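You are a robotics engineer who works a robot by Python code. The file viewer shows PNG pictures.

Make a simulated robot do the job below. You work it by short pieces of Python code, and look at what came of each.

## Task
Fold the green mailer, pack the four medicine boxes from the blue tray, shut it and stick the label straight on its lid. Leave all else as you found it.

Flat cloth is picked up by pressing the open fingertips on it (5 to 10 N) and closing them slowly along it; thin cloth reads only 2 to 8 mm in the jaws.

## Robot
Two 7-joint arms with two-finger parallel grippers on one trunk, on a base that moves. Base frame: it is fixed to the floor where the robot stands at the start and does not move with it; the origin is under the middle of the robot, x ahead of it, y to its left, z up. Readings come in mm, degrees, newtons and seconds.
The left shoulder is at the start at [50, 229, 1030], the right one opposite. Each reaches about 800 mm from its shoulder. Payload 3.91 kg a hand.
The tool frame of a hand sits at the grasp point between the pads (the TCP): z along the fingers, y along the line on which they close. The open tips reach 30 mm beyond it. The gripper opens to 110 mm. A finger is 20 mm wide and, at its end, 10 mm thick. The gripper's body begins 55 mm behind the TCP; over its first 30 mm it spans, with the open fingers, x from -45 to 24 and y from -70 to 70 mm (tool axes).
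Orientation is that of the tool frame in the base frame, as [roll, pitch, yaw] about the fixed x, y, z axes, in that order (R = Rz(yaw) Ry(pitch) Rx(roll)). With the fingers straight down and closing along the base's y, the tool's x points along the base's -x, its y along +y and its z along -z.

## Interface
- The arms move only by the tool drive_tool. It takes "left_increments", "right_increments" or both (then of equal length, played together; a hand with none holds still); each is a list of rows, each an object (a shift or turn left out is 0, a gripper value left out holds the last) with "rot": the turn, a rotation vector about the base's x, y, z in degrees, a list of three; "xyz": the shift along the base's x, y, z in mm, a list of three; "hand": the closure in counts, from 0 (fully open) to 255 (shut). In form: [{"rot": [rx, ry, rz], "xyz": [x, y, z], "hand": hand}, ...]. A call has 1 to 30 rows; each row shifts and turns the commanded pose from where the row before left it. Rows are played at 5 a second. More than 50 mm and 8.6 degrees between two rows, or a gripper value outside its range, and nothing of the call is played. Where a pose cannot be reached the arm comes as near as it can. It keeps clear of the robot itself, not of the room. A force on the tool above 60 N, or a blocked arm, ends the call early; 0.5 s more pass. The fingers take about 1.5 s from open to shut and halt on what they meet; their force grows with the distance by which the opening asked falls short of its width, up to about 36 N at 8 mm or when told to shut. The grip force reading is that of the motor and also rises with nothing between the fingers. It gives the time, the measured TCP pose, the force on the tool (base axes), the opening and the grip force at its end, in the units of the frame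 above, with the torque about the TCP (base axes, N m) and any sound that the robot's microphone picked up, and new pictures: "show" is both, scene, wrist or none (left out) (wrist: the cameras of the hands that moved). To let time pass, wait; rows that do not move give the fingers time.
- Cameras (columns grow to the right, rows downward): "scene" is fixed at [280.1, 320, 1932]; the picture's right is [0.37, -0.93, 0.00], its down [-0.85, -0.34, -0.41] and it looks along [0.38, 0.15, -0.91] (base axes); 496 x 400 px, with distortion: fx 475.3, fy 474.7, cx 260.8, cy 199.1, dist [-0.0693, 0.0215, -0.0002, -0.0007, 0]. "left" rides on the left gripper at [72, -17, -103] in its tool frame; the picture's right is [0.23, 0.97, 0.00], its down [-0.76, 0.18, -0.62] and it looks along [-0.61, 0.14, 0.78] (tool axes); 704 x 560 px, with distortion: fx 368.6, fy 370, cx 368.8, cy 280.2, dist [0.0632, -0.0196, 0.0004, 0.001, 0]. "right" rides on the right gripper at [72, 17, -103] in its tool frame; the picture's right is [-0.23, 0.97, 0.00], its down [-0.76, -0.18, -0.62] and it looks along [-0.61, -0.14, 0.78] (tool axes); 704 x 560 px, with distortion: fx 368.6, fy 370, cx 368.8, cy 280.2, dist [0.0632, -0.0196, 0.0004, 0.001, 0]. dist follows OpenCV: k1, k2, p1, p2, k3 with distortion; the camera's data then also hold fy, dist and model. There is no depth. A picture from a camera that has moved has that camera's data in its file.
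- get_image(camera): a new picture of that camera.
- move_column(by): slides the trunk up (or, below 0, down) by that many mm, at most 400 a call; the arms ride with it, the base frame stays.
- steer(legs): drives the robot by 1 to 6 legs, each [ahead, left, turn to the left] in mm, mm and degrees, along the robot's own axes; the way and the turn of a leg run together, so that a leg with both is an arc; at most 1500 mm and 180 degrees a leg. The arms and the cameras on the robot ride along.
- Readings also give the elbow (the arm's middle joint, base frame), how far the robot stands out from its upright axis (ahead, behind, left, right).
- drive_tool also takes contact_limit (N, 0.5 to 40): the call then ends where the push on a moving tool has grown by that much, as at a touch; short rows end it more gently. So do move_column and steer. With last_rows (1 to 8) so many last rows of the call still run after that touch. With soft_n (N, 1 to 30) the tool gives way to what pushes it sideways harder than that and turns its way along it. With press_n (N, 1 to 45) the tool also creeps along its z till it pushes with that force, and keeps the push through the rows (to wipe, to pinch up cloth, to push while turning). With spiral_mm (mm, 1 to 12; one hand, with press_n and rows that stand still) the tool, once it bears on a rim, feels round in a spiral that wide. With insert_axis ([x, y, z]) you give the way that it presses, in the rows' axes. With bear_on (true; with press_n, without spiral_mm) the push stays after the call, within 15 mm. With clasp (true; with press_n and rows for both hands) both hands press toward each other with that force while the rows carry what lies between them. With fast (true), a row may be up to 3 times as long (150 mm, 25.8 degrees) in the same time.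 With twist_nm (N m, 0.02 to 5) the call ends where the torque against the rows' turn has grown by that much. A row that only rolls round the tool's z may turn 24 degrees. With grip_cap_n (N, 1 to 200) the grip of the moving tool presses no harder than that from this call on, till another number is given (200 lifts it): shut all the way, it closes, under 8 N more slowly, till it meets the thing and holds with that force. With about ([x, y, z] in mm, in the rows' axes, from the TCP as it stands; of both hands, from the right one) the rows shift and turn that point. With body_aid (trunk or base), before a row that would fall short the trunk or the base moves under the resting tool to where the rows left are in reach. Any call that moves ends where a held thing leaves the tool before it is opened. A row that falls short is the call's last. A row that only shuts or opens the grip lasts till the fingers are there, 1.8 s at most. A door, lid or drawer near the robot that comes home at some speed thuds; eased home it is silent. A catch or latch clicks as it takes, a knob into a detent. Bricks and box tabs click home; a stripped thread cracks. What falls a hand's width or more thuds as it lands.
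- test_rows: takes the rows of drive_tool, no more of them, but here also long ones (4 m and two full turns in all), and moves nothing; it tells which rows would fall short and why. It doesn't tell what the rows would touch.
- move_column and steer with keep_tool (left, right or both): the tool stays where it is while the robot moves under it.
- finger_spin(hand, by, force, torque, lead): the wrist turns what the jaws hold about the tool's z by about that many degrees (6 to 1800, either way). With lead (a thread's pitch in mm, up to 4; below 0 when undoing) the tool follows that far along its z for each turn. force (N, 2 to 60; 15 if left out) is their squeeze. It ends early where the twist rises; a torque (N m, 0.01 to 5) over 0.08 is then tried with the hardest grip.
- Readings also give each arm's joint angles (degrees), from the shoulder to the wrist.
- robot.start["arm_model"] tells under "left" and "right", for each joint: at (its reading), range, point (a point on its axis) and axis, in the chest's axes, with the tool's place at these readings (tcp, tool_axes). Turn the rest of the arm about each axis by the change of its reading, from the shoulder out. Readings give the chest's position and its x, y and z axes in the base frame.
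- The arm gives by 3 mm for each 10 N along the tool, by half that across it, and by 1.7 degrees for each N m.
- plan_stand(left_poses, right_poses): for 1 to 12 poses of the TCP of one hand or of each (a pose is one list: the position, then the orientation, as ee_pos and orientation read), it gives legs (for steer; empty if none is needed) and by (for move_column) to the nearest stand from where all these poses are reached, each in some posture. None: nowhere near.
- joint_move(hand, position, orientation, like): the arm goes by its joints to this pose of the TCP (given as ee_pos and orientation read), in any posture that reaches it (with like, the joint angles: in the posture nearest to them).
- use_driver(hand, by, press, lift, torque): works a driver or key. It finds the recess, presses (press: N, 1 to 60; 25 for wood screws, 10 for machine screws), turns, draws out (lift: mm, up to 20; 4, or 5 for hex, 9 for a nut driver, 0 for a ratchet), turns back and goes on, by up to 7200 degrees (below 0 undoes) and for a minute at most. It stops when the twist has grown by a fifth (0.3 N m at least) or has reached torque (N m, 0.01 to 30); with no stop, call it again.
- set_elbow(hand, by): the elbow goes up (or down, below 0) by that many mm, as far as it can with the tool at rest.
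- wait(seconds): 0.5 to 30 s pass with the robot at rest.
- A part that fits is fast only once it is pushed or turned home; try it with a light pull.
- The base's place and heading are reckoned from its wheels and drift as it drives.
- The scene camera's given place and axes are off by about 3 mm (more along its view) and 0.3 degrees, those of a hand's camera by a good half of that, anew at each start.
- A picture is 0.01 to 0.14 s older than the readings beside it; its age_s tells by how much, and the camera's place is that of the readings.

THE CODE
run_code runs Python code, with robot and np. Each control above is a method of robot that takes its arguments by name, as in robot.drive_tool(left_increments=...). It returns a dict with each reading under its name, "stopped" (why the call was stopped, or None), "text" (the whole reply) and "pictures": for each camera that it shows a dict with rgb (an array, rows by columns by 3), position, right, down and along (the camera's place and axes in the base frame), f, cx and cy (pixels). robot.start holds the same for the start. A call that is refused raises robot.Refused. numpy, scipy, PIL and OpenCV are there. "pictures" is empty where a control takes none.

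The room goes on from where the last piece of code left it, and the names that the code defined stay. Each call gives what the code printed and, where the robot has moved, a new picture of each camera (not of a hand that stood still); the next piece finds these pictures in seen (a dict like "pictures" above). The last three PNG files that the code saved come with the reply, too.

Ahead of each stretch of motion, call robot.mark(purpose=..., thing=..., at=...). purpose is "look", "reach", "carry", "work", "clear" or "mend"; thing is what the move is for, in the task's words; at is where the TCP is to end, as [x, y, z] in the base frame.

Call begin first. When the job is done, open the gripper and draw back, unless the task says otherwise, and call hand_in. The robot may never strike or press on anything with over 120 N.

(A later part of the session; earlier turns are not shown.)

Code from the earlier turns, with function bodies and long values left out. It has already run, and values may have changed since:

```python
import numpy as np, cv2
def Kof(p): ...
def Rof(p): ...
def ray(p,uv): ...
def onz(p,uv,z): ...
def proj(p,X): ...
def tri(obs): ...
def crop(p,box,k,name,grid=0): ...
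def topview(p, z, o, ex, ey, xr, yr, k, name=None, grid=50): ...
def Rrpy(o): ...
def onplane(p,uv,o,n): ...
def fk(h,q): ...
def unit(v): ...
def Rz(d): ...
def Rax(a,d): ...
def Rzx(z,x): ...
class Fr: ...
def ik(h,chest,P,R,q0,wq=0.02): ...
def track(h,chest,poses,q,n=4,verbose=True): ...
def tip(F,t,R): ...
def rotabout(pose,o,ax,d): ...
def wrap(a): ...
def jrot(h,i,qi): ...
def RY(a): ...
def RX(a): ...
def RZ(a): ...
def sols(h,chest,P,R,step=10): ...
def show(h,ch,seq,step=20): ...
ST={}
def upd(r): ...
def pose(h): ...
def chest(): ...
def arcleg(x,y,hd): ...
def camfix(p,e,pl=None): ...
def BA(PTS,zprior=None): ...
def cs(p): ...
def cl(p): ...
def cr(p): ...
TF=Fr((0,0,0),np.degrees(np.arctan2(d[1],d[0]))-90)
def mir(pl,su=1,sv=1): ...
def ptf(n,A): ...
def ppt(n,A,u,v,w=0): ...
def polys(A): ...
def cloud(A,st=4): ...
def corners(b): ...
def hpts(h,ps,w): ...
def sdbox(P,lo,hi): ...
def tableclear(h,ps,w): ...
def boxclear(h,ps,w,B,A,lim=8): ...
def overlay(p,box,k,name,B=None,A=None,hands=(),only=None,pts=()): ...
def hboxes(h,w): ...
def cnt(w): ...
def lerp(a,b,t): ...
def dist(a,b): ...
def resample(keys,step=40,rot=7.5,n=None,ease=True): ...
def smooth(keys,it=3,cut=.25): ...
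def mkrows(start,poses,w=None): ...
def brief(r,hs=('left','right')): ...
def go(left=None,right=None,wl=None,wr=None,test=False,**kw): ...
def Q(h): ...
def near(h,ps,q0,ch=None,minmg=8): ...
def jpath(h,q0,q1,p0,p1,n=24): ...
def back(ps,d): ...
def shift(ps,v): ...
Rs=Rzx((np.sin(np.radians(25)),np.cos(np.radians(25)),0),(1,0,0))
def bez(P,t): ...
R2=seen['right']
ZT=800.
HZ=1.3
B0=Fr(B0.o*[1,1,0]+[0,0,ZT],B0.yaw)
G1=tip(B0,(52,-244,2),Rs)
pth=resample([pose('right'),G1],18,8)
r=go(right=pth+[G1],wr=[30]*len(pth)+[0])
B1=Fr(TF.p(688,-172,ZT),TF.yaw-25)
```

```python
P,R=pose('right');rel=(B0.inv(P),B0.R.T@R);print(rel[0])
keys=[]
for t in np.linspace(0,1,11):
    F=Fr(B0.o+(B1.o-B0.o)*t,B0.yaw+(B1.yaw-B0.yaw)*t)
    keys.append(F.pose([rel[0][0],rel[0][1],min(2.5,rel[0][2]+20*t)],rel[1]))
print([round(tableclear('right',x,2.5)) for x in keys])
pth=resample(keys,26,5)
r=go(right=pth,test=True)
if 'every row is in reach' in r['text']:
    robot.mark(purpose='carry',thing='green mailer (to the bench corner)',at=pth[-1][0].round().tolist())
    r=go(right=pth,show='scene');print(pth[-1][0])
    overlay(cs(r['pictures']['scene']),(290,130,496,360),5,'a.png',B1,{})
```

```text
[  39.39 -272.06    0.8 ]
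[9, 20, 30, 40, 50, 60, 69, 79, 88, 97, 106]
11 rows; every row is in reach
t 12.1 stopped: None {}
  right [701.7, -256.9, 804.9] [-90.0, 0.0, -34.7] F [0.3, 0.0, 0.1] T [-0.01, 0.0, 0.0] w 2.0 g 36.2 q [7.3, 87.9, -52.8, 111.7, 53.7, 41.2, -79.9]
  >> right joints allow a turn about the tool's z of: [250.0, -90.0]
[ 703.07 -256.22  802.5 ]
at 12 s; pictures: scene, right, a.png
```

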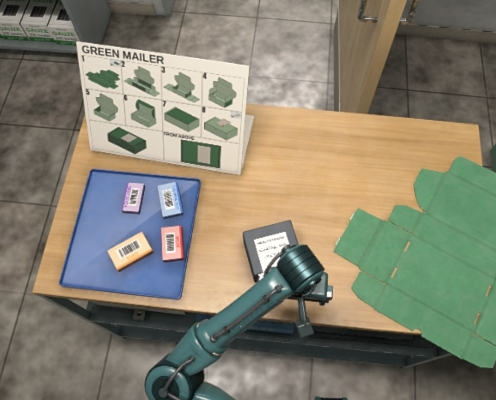

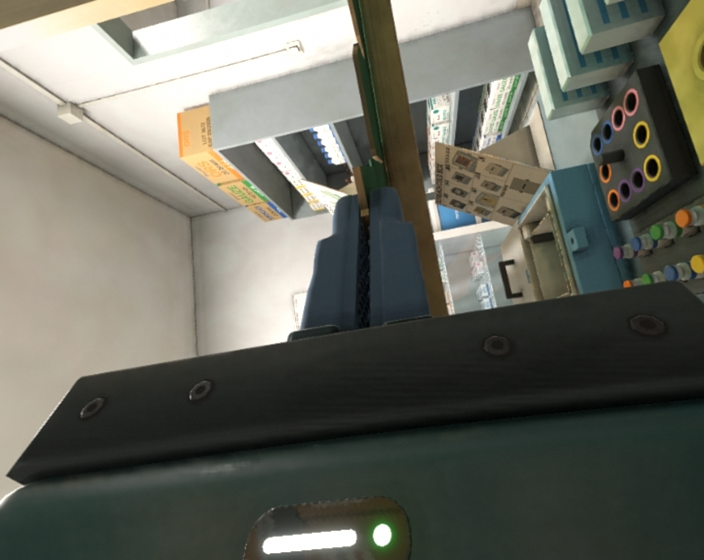

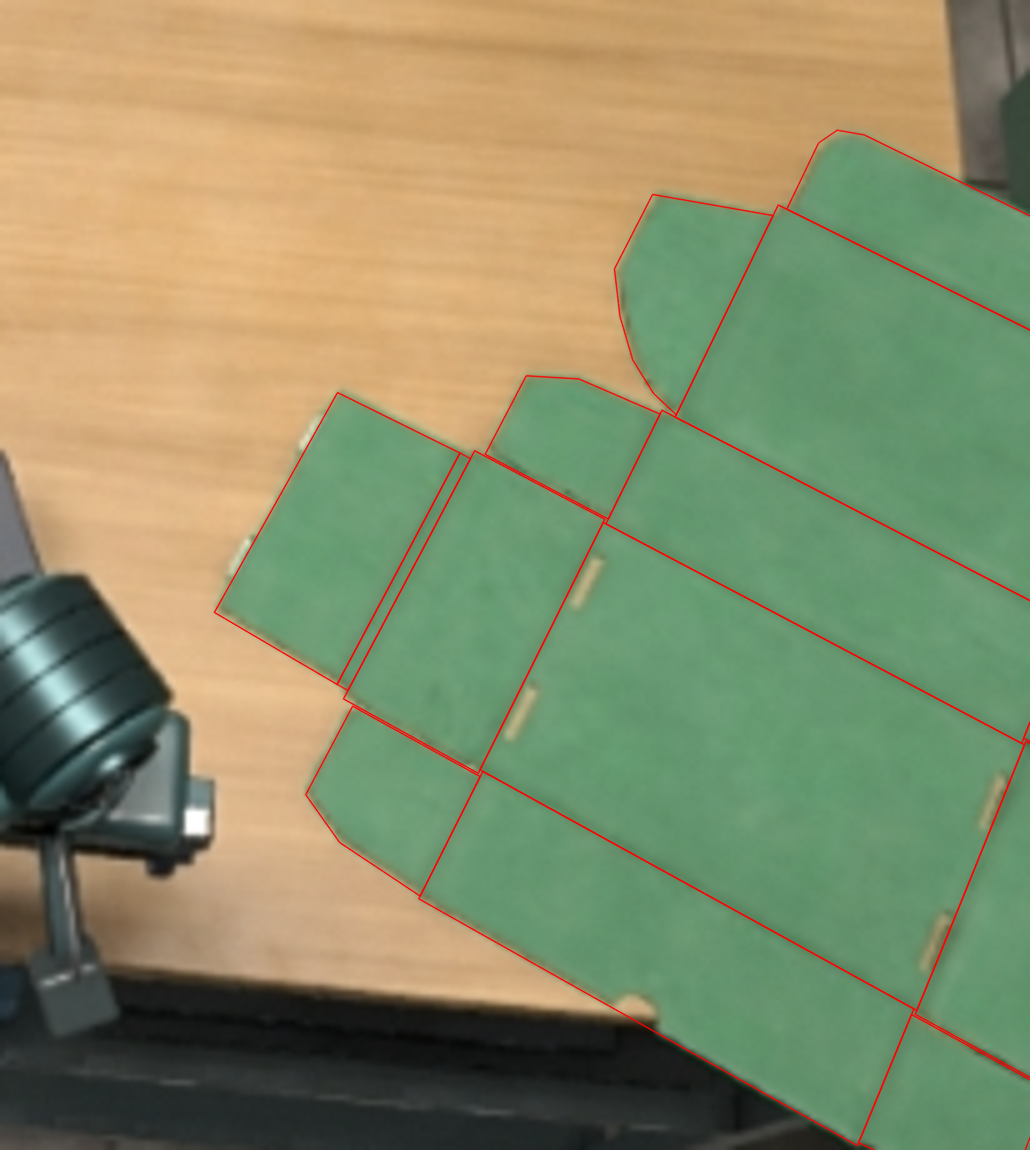

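```python
tilt=18
Rb=Rzx((-np.sin(np.radians(tilt)),np.cos(np.radians(tilt)),0),(1,0,0))
G2=tip(B1,(127,-101,HZ+.3),Rb)
Rm=Rzx((-np.sin(np.radians(8)),np.cos(np.radians(8)),0),(1,0,0))
keys=smooth([pose('right'),tip(B1,(135,-240,2),Rm),back(G2,50),G2])
pth=resample(keys,35,7)
for x in pth: print(B1.inv(x[0]),round(tableclear('right',x,36)),boxclear('right',x,36,B1,{},12))
r=go(right=pth,test=True)
```

```text
[  48.01 -272.64    4.62] 109 []
[  67.74 -272.      4.05] 115 []
[  87.37 -270.91    3.49] 121 []
[ 106.68 -268.16    2.93] 126 []
[ 125.15 -261.04    2.4 ] 127 []
[ 141.04 -240.73    1.93] 116 []
[ 147.12 -209.02    1.74] 90 []
[ 147.96 -176.62    1.63] 61 []
[ 141.28 -144.96    1.6 ] 30 []
[ 136.27 -129.53    1.6 ] 13 ['body/eBR 8', 'bump/eBR 11']
10 rows; every row is in reach
at 12 s; pictures: scene
```

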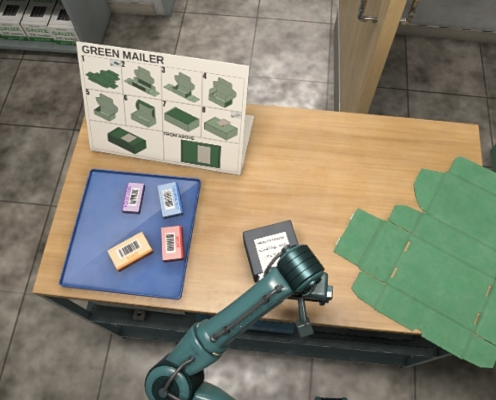

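```python
robot.mark(purpose='reach',thing='green mailer (back wall)',at=G2[0].round().tolist())
r=go(right=[pose('right')]+pth+[G2],wr=[36]*(len(pth)-1)+[24,24,0]);print(G2[0],B1.inv(pose('right')[0]))
```

```text
t 16.3 stopped: None {}
  right [823.0, -130.8, 801.0] [-89.9, 0.3, 8.8] F [0.6, -0.3, 0.6] T [0.05, -0.01, 0.02] w 2.5 g 36.4 q [53.2, 40.8, -61.7, 48.9, -19.2, 79.7, -15.8]
  >> right joints allow a turn about the tool's z of: [200.0, -170.0]
[ 822.06 -131.55  801.6 ] [ 137.08 -128.63    1.  ]
at 16 s; pictures: scene, right
```

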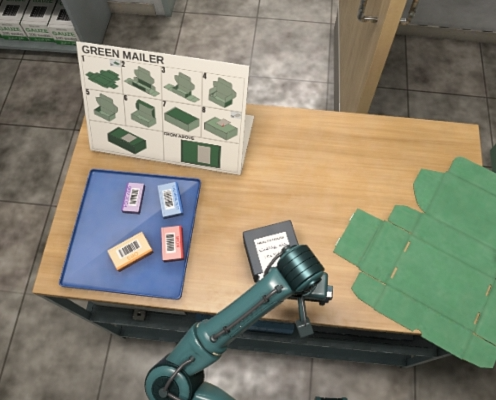

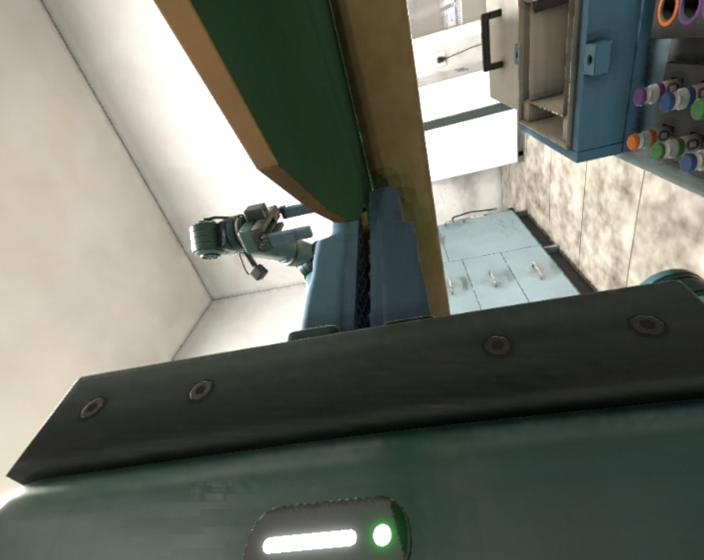

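```python
G2=pose('right');AXo,AXd=B1.p(74,0,2.8),B1.d(0,-1,0)
arc=lambda ds:[rotabout(G2,AXo,AXd,d) for d in ds]
r=go(right=arc(np.arange(5,131,7)),test=True)
robot.mark(purpose='work',thing='green mailer (fold the back wall up)',at=arc([125])[0][0].round().tolist())
r=go(right=arc([4,11,18,25,32,39,46,53,60]),show='scene')
print(B1.inv(pose('right')[0]),B1.inv(arc([60])[0][0]))
overlay(cs(r['pictures']['scene']),(290,130,496,360),5,'a.png',B1,{'B':60})
```

```text
18 rows; every row is in reach
t 18.6 stopped: None {}
  right [792.7, -125.2, 855.8] [-118.0, -54.9, 23.5] F [0.2, 0.6, 0.9] T [0.14, 0.31, -0.11] w 2.5 g 35.8 q [51.7, 57.1, -56.8, 83.9, -37.2, 54.4, -49.6]
  >> right joints allow a turn about the tool's z of: [260.0, -130.0]
[ 106.27 -128.09   55.8 ] [ 107.1  -128.63   56.53]
at 19 s; pictures: scene, right, a.png
```

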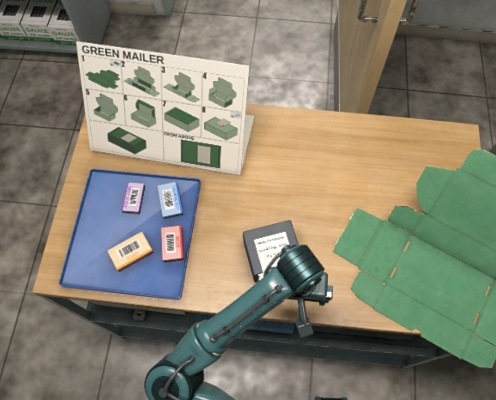

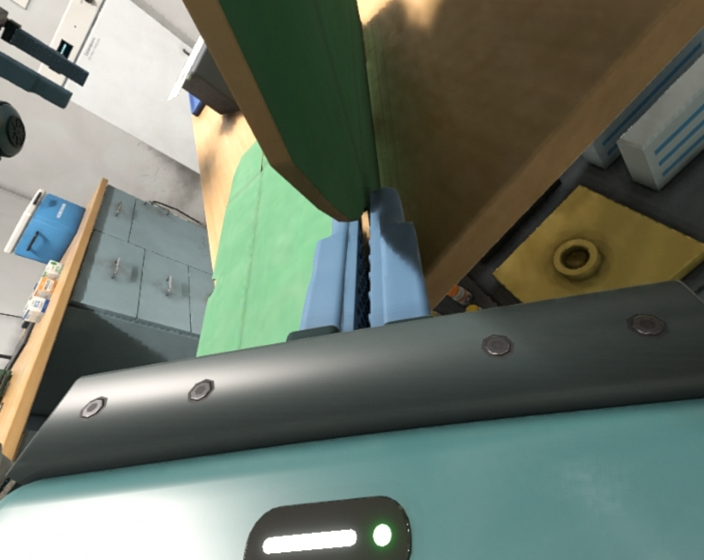

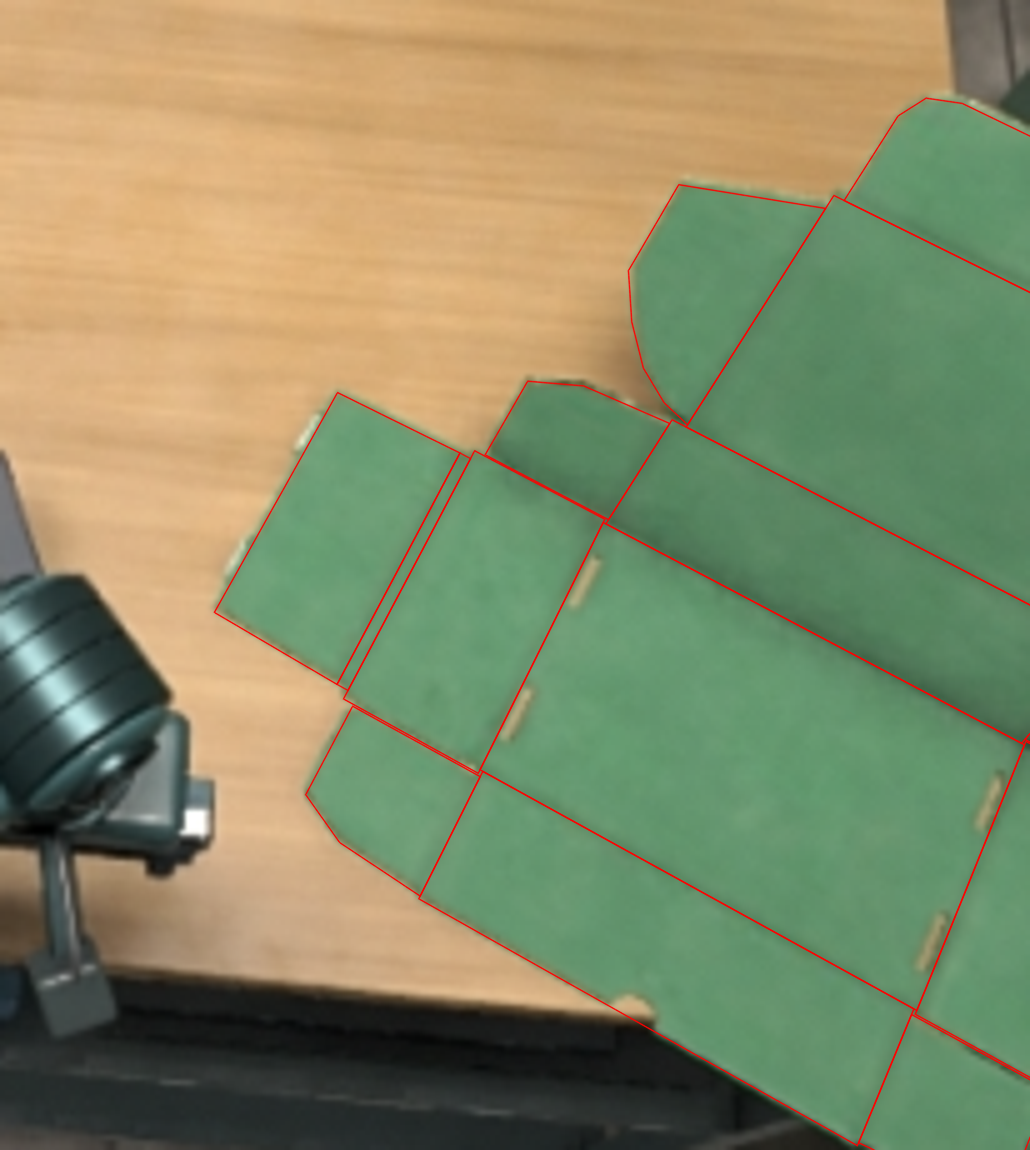

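```python
def creaseM(r,h,o,ax):
    F=np.array(r[h+'_wrist_force']);T=np.array(r[h+'_ft_torque']);P=np.array(r[h+'_ee_pos'])
    return (T+np.cross((P-o)/1000,F))@ax
r=go(right=arc([65,72,79,86,93,100,107,114,120,124,124,124,124]),show='scene')
print(B1.inv(pose('right')[0]),B1.inv(arc([124])[0][0]),'M',creaseM(r,'right',AXo,AXd))
overlay(cs(r['pictures']['scene']),(290,130,496,360),5,'a.png',B1,{'B':124})
```

```text
t 21.3 stopped: None {}
  right [727.3, -113.6, 857.3] [115.2, -52.0, 139.8] F [0.8, -0.1, 0.4] T [0.19, 0.12, 0.14] w 2.5 g 36.2 q [35.8, 70.6, -51.5, 116.3, -56.8, 17.1, -91.3]
  >> right joints allow a turn about the tool's z of: [360.0, -90.0]
[  39.85 -127.4    57.3 ] [  40.22 -128.63   56.1 ] M -0.20715826343873048
at 21 s; pictures: scene, right, a.png
```

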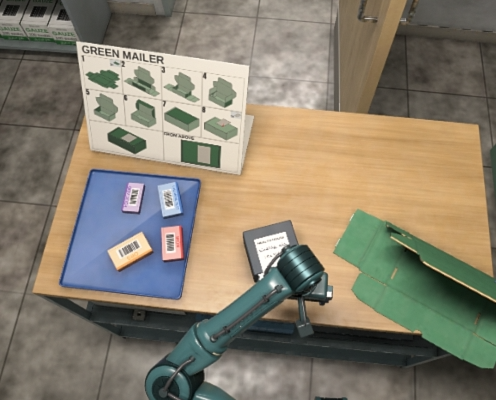

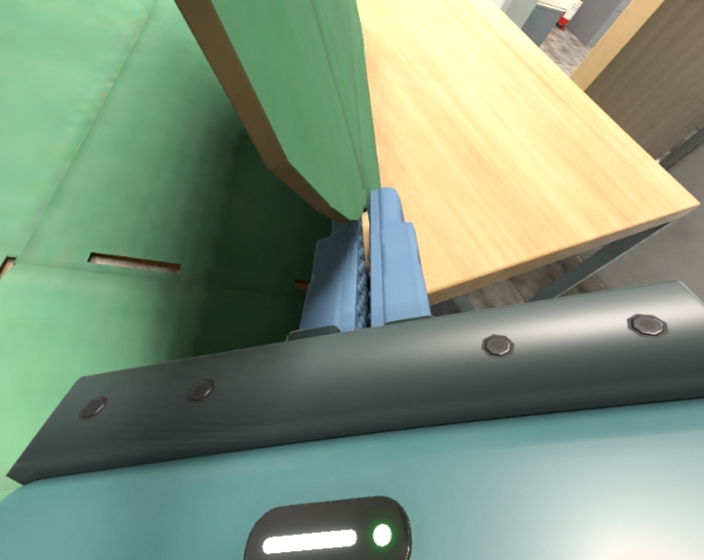

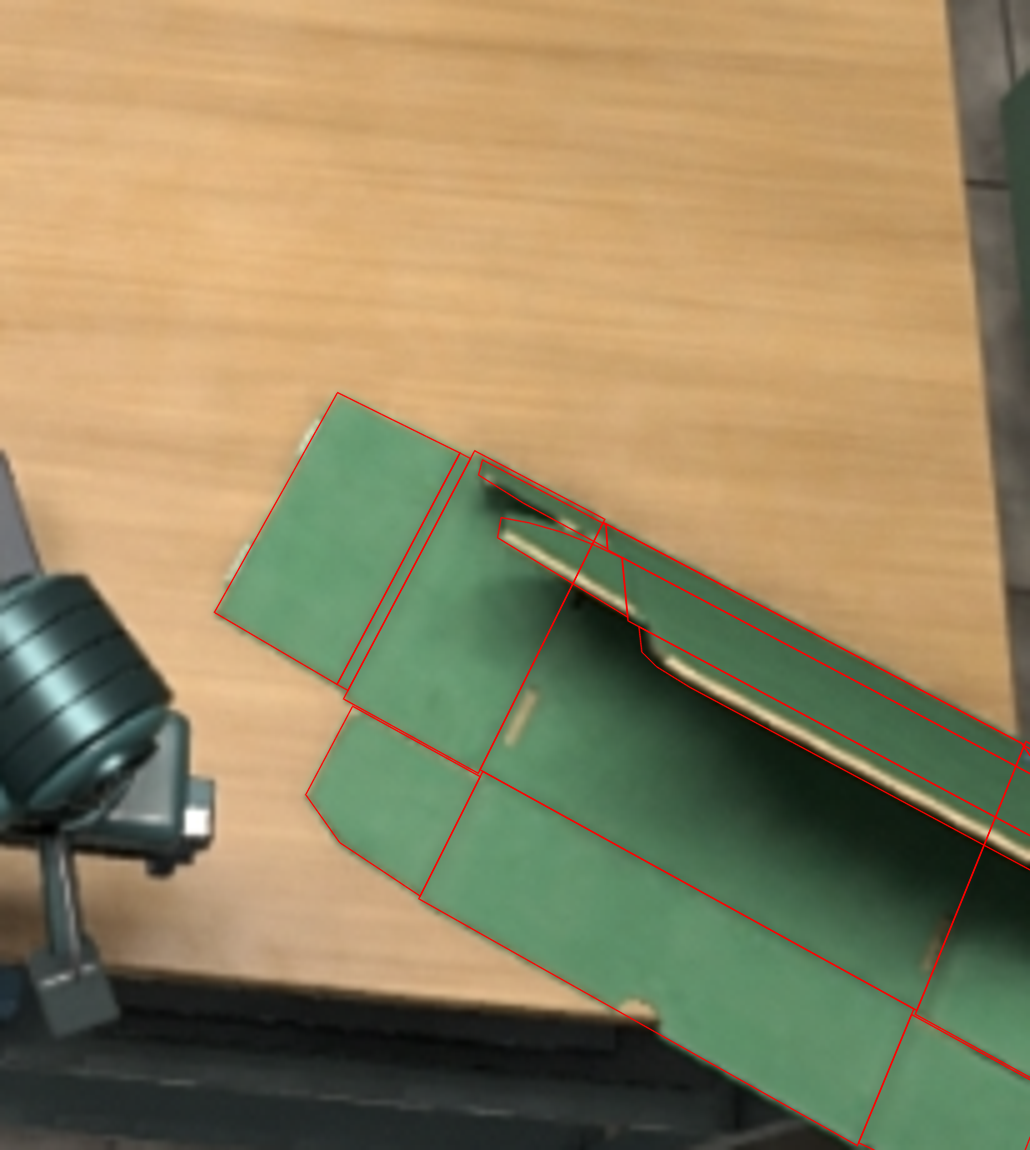

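```python
r=upd(robot.wait(seconds=1));print('M124',creaseM(r,'right',AXo,AXd),r['right_wrist_force'],r['right_ft_torque'])
robot.mark(purpose='work',thing='green mailer (ease the back wall to upright)',at=arc([92])[0][0].round().tolist())
r=go(right=arc([119,112,106,102,102,102,102,102]))
print('M',creaseM(r,'right',AXo,AXd))
```

```text
M124 -0.17348252855177396 [-0.1, 0.9, 1.0] [-0.03, 0.16, -0.03]
t 24.0 stopped: None {}
  right [748.8, -120.2, 864.3] [146.6, -68.4, 112.3] F [-0.6, -1.2, 0.6] T [0.03, 0.14, 0.03] w 2.5 g 36.5 q [43.2, 67.5, -53.1, 107.2, -49.9, 31.1, -75.1]
  >> right joints allow a turn about the tool's z of: [310.0, -110.0]
M -0.12587240709872127
at 24 s; pictures: scene, right
```

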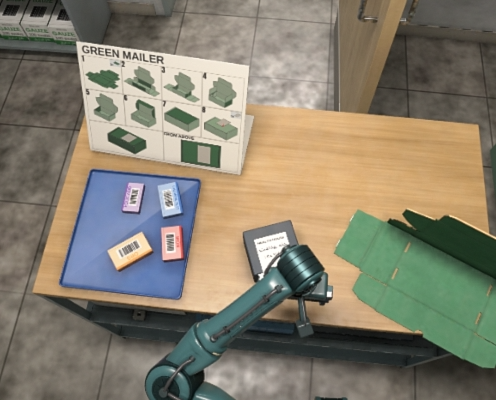

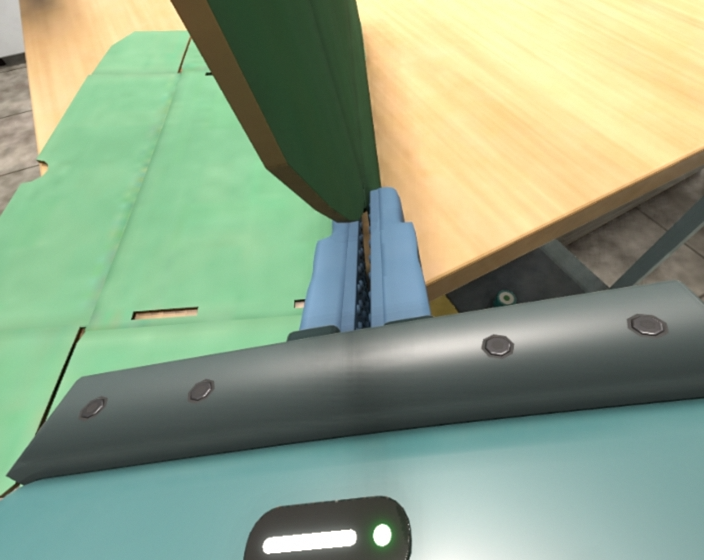

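```python
r=upd(robot.wait(seconds=2));print(r['text'])
def avgFT(h,n=8):
    F=[];T=[]
    for i in range(n):
        r=robot.get_image(camera='scene')
        if h+'_wrist_force' not in r: r=robot.wait(seconds=.5)
        F.append(r[h+'_wrist_force']);T.append(r[h+'_ft_torque'])
    print(np.std(F,0),np.std(T,0),r['time_s'])
    return {h+'_wrist_force':np.mean(F,0),h+'_ft_torque':np.mean(T,0),h+'_ee_pos':ST[h+'_ee_pos']}
print(robot.get_image(camera='scene').keys())
```

```text
time_s: 26.0
left_ee_pos: [506.0, 340.2, 991.9]
left_orientation: [180.0, 0.0, -164.8]
left_wrist_force: [-0.7, -0.1, 0.1]
left_mean force: [-0.01, 0.03, -0.03]
left_ft_torque: [-0.01, 0.0, 0.0]
left_opening: 110.0
left_gripper_force: 0.0
left_joint angles: [94.9, 66.2, -66.0, 112.7, 103.8, -115.3, 50.0]
left_elbow: [271.5, 479.5, 1051.2]
right_ee_pos: [748.8, -120.2, 864.3]
right_orientation: [146.4, -68.2, 112.5]
right_wrist_force: [-0.4, 0.2, 0.9]
right_mean force: [-0.1, -0.16, 0.17]
right_ft_torque: [-0.11, 0.11, -0.02]
right_opening: 2.5
right_gripper_force: 35.9
right_joint angles: [43.2, 67.6, -53.1, 107.2, -49.9, 31.0, -75.2]
right_elbow: [502.4, -511.2, 940.8]
trunk travel left (down, up): [-250.0, 253.0]
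robot x, y, heading: [221.9, -62.9, 15.2]
stands out: [520.0, 295.0, 574.0, 579.0]
chest position: [221.8, -59.2, 1028.6]
chest axes: [[0.965, 0.2624, 0.0], [-0.2624, 0.965, 0.0], [0.0, 0.0, 1.0]]
dict_keys(['stopped', 'text', 'taken', 'pictures'])
at 26 s; pictures: scene
```

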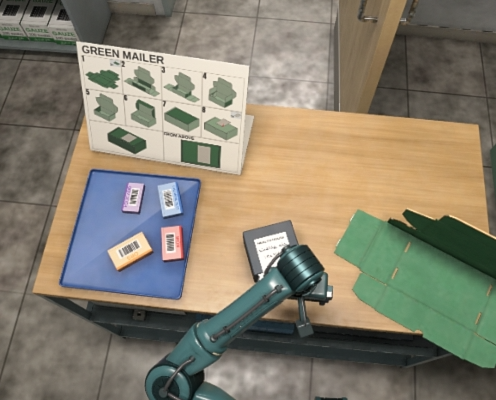

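```python
def brief(r,hs=('left','right')):
    print('t',r.get('time_s'),'stopped:',r.get('stopped'))
    for h in hs: print(' ',h,r[h+'_ee_pos'],r[h+'_orientation'],'F',r[h+'_wrist_force'],'meanF',r.get(h+'_mean force'),'T',r[h+'_ft_torque'],'w',r[h+'_opening'],'g',r[h+'_gripper_force'],'q',r[h+'_joint angles'])
    known=('time_s','left_','right_','trunk travel','robot x','stands out','chest ','left joints allow','right joints allow')
    for ln in r['text'].split('\n'):
        if ln.strip() and not ln.startswith(known): print('  >>',ln)
r=go(right=arc([97,91,86]))
r=upd(robot.wait(seconds=1.5));brief(r,['right']);print('M',creaseM(r,'right',AXo,AXd),B1.inv(pose('right')[0]),B1.inv(arc([86])[0][0]))
```

```text
t 27.0 stopped: None
  right [768.9, -120.9, 865.8] [-166.2, -71.2, 67.4] F [-0.3, -0.1, 0.3] meanF None T [-0.07, 0.08, -0.03] w 2.5 g 36.3 q [47.5, 63.8, -54.4, 98.9, -45.2, 40.5, -64.4]
t 28.5 stopped: None
  right [768.8, -121.0, 865.8] [-166.4, -71.2, 67.7] F [0.5, -0.6, -1.0] meanF [0.38, -0.02, 0.17] T [-0.05, 0.11, 0.0] w 2.5 g 36.4 q [47.4, 63.9, -54.4, 98.9, -45.2, 40.4, -64.5]
M -0.14557280254008734 [  82.   -127.88   65.8 ] [  80.2  -128.63   65.6 ]
at 29 s; pictures: scene, right
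```

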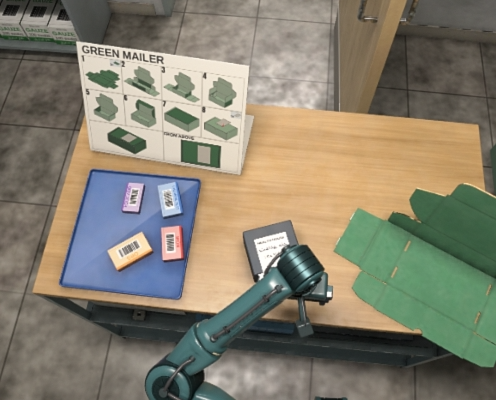

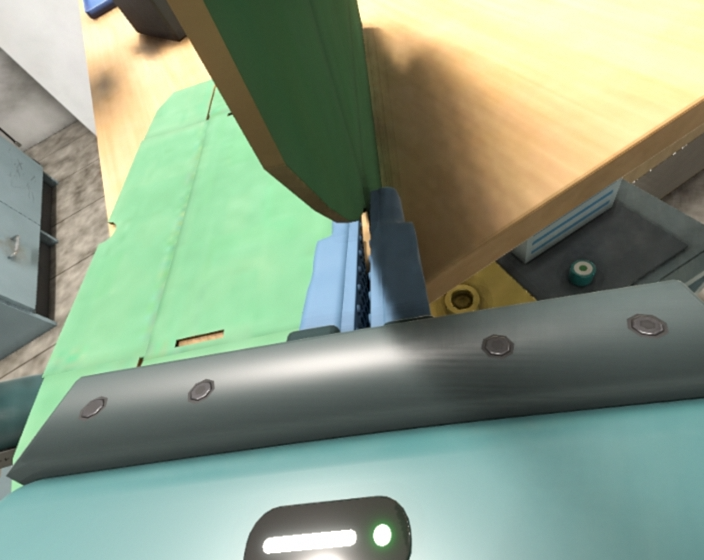

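```python
def avgFT(h,n=8):
    F=[];T=[]
    for i in range(n):
        r=upd(robot.wait(seconds=.5));F.append(r[h+'_mean force']);T.append(r[h+'_ft_torque'])
    print('F',np.mean(F,0),np.std(F,0),'T',np.mean(T,0).round(3).tolist(),np.std(T,0).round(3).tolist(),r['time_s'])
    return {h+'_wrist_force':np.mean(F,0),h+'_ft_torque':np.mean(T,0),h+'_ee_pos':ST[h+'_ee_pos']}
a=avgFT('right',8);print(creaseM(a,'right',AXo,AXd))
sc=robot.get_image(camera='scene')['pictures']['scene']
overlay(cs(sc),(290,130,496,360),5,'a.png',B1,{'B':86})
overlay(cr(seen['right']),(0,0,704,400),2,'b.png',B1,{'B':86})
```

```text
F [ 0.2  -0.05  0.07] [0.32 0.15 0.21] T [-0.078, 0.106, -0.011] [0.024, 0.015, 0.008] 32.6
-0.10449566934828225
at 33 s; pictures: scene, a.png, b.png
```

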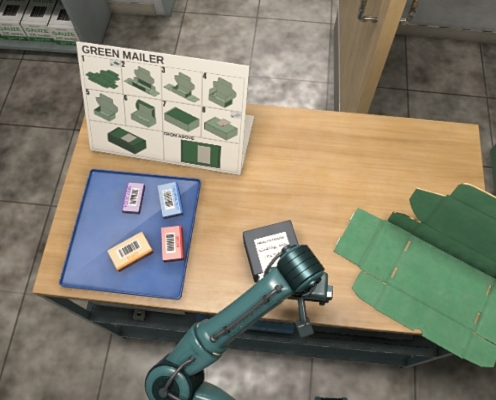

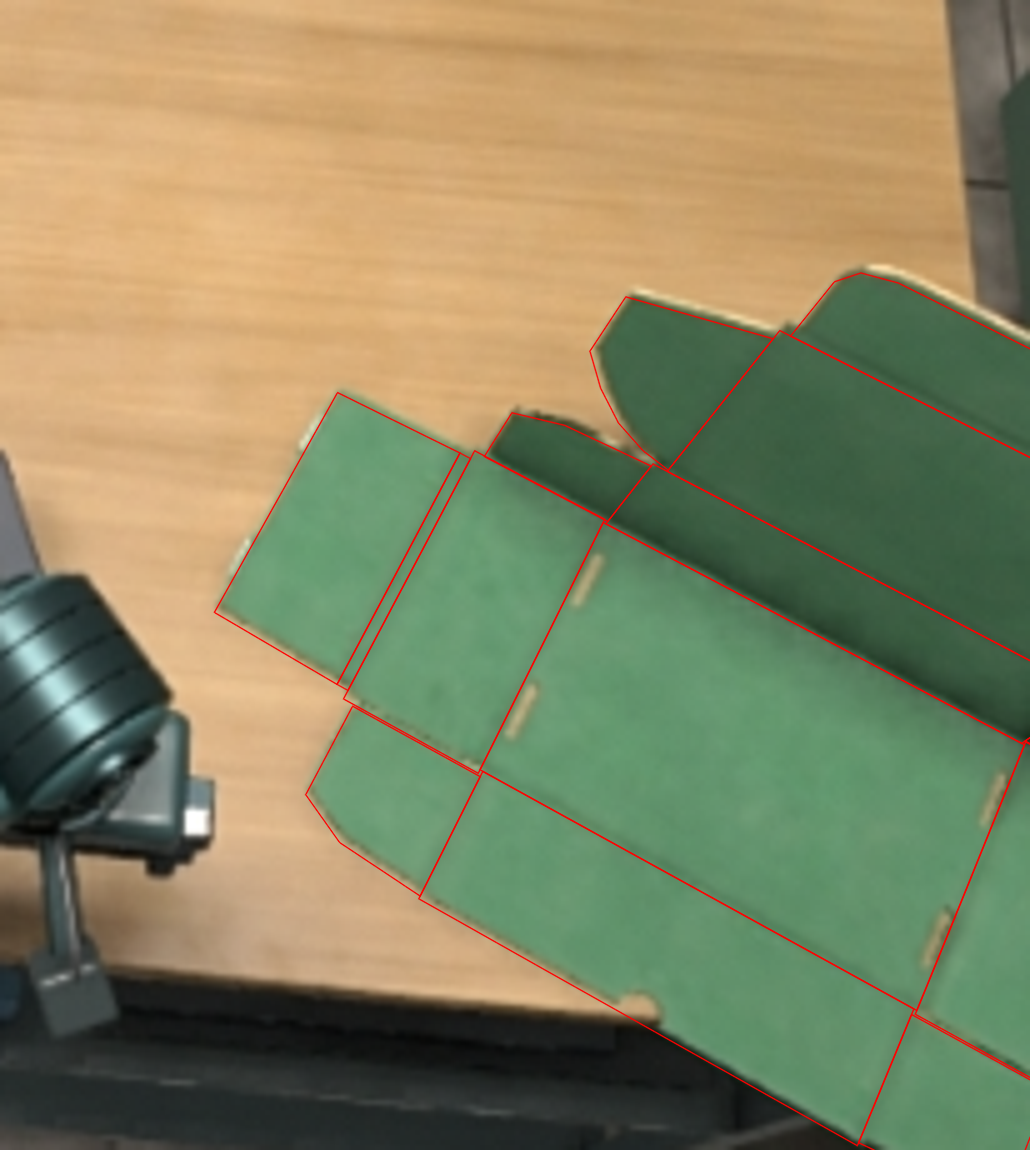

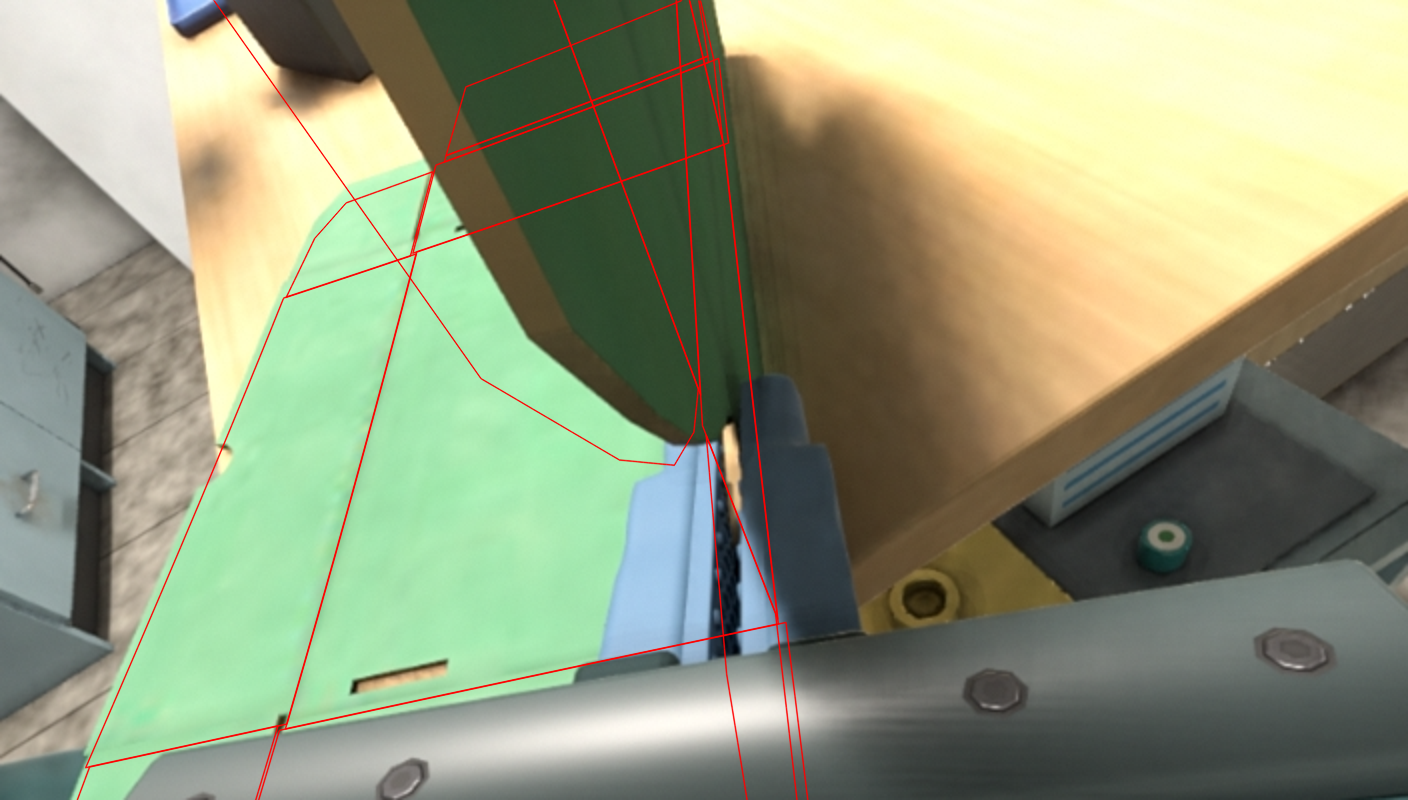

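```python
def arcl(d,lift):
    # fold angle d, back crease lifted by 'lift' with the base's front crease on the bench
    al=np.degrees(np.arcsin(lift/148.))
    ps=rotabout(G2,AXo,AXd,d)
    return rotabout(ps,B1.p(-74,0,0),AXd,al)
for d,l in ((124,0),(135,0),(140,0),(145,0),(150,0),(160,0),(170,0)):
    ps=arcl(d,l)
    print(d,round(tableclear('right',ps,2.5)),[x for x in boxclear('right',ps,2.5,B1,{'B':d},3) if not x.lower().startswith('f') or 'oR' in x or 'base' in x],hpts('right',ps,2.5)[:,2].min()-ZT)
    H=B1.inv(hpts('right',ps,2.5));m=H[:,2]<2.6
    if m.any(): print('    below',H[m].min(0),H[m].max(0))
r=go(right=[arcl(d,0) for d in np.arange(93,162,7)]+[arcl(163,l) for l in (10,20,30)],test=True)
```

```text
124 34 [] 19.02320998559128
135 27 [] 5.343623709229973
140 24 ['body/oR 0', 'body/sR -1', 'body/iR -1'] -1.5718194049632075
    below [  -9.5  -205.     -1.57] [  -5.15 -186.51    2.11]
145 19 ['body/oR -3', 'body/sR -6', 'body/iR -6', 'bump/iR 1'] -8.45399033370768
    below [ -18.42 -238.24   -8.45] [  26.06 -182.75    1.78]
150 12 ['body/oR -6', 'body/sR -9', 'bump/sR 2', 'body/iR -10', 'bump/iR -2', 'wrist/iR -1'] -15.250511600667664
    below [ -32.71 -273.56  -15.25] [  26.33 -177.11    2.01]
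160 7 ['body/oR -11', 'body/sR -15', 'bump/sR -1', 'body/iR -21', 'bump/iR -8', 'wrist/iR -8'] -28.380748135385375
    below [ -62.2  -364.96  -28.38] [  30.57 -173.35    1.89]
170 -3 ['f-/base 0', 'f-/oR 1', 'F-/oR -3', 'body/oR -11', 'body/sR -15', 'bump/sR -1', 'body/iR -24', 'bump/iR -10', 'wrist/iR -18'] -40.56357341622936
    below [-107.01 -364.96  -40.56] [  33.67 -100.93    2.55]
13 rows; every row is in reach
at 33 s; pictures: scene
```

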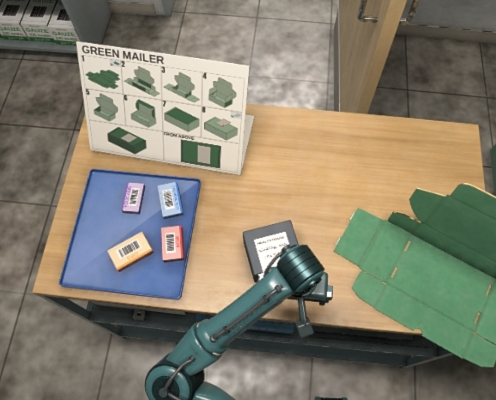

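```python
robot.mark(purpose='work',thing='green mailer (set the back wall crease)',at=arc([141])[0][0].round().tolist())
r=go(right=arc([91,99,107,115,123,131,137,141]))
log=[]
for i in range(14):
    r=upd(robot.wait(seconds=.5));r['right_wrist_force']=r['right_mean force']
    log.append((r['time_s'],creaseM(r,'right',AXo,AXd),r['right_mean force'][2]))
print(np.array(log).T)
print(B1.inv(pose('right')[0]),B1.inv(arc([141])[0][0]))
```

```text
t 34.5 stopped: None
  right [715.1, -115.2, 848.4] [105.3, -38.2, 146.4] F [4.0, 3.4, 13.7] meanF None T [-0.31, 1.14, -0.1] w 2.5 g 35.8 q [24.7, 70.2, -44.8, 119.8, -60.4, 9.7, -106.6]
[[35.3  35.8  36.3  36.8  37.3  37.8  38.3  38.8  39.4  39.9  40.4  40.9  41.4  41.9 ]
 [-1.71 -1.67 -1.69 -1.73 -1.69 -1.69 -1.66 -1.68 -1.71 -1.66 -1.7  -1.66 -1.65 -1.64]
 [12.96 12.22 12.55 12.86 12.48 12.43 12.3  12.09 12.41 12.23 12.21 11.93 11.82 11.92]]
[  27.13 -131.95   46.9 ] [  26.11 -128.63   43.89]
at 42 s; pictures: scene, right
```

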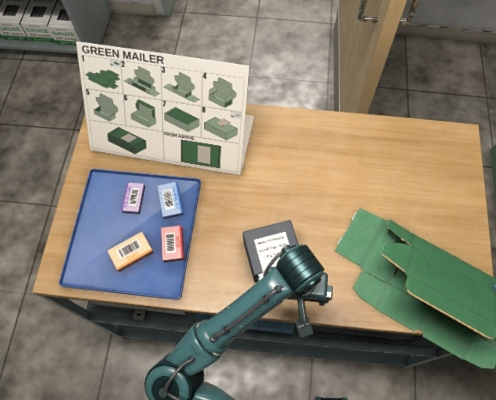

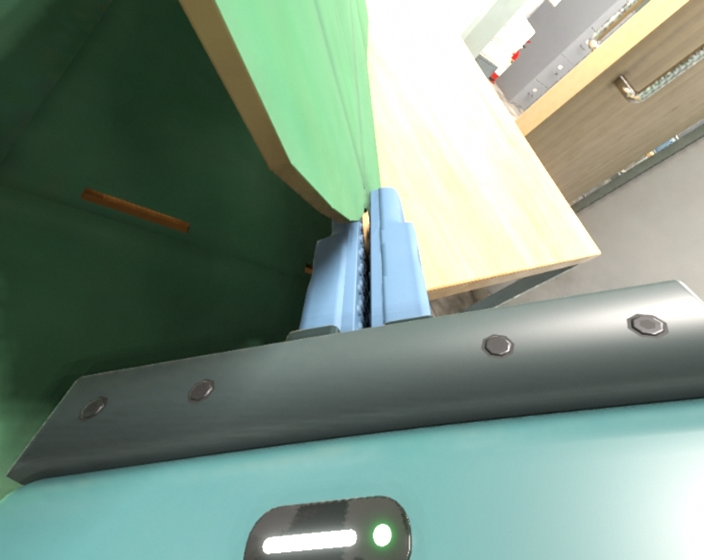

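```python
robot.mark(purpose='work',thing='green mailer (ease the back wall to rest)',at=arc([80])[0][0].round().tolist())
r=go(right=arc([134,126,118,110,102,94,86,81]))
a=avgFT('right',6);print(creaseM(a,'right',AXo,AXd),B1.inv(pose('right')[0]),B1.inv(arc([81])[0][0]))
sc=robot.get_image(camera='scene')['pictures']['scene']
overlay(cs(sc),(290,130,496,360),5,'a.png',B1,{'B':81})
```

```text
t 43.9 stopped: None
  right [769.6, -119.2, 863.2] [-155.6, -70.9, 57.2] F [1.0, -0.2, 6.6] meanF None T [-0.1, 0.04, 0.03] w 2.5 g 36.0 q [48.3, 63.1, -55.9, 97.4, -42.8, 40.7, -63.7]
F [ 0.1  -1.58  7.39] [0.12 0.2  0.15] T [-0.08, 0.052, 0.023] [0.018, 0.019, 0.016] 46.9
0.0031235880881745714 [  82.48 -125.87   63.2 ] [  85.65 -128.63   64.82]
at 47 s; pictures: scene, right, a.png
```

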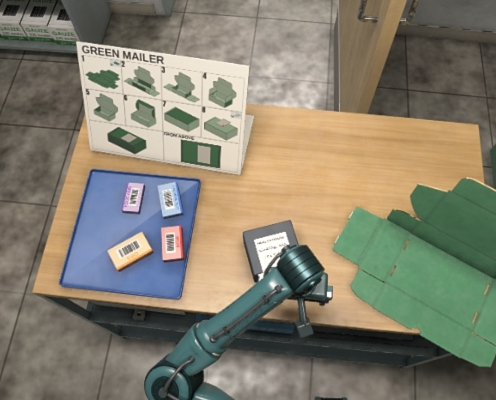

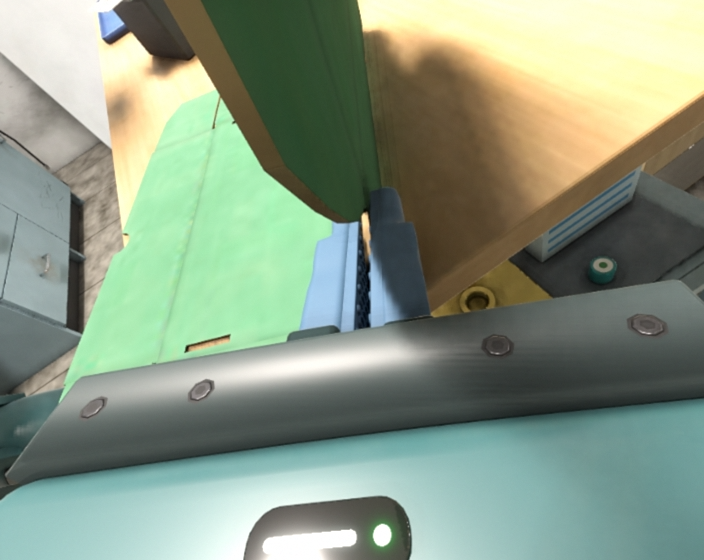

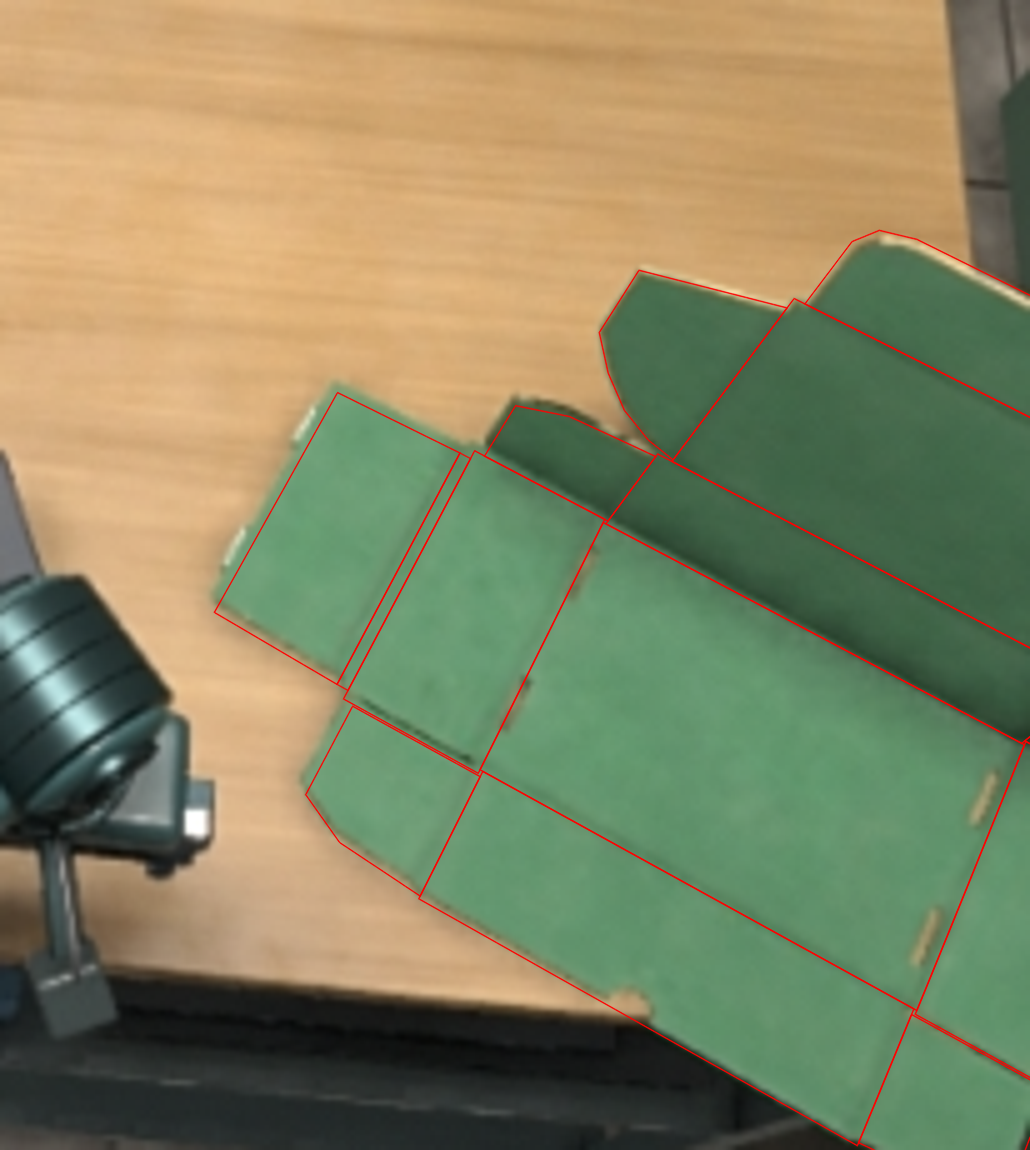

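```python
robot.mark(purpose='clear',thing='green mailer (back wall)',at=pose('right')[0].round().tolist())
r=go(right=[pose('right')],wr=50)
r=upd(robot.wait(seconds=1));brief(r,['right'])
sc=robot.get_image(camera='scene')['pictures']['scene']
overlay(cs(sc),(290,130,496,360),5,'a.png',B1,{'B':70})
```

```text
t 48.3 stopped: None
  right [769.6, -119.2, 863.1] [-156.4, -70.8, 57.8] F [0.4, 0.1, 0.6] meanF [0.04, 0.12, 0.17] T [0.0, 0.0, -0.03] w 49.9 g 0.1 q [48.4, 63.2, -56.0, 97.6, -43.1, 40.5, -63.5]
t 49.3 stopped: None
  right [769.5, -119.1, 863.1] [-156.3, -70.8, 57.8] F [-0.4, 0.0, -0.7] meanF [-0.25, 0.29, 0.13] T [-0.02, 0.01, 0.0] w 49.9 g 0.2 q [48.4, 63.2, -56.0, 97.6, -43.1, 40.5, -63.5]
at 49 s; pictures: scene, right, a.png
```

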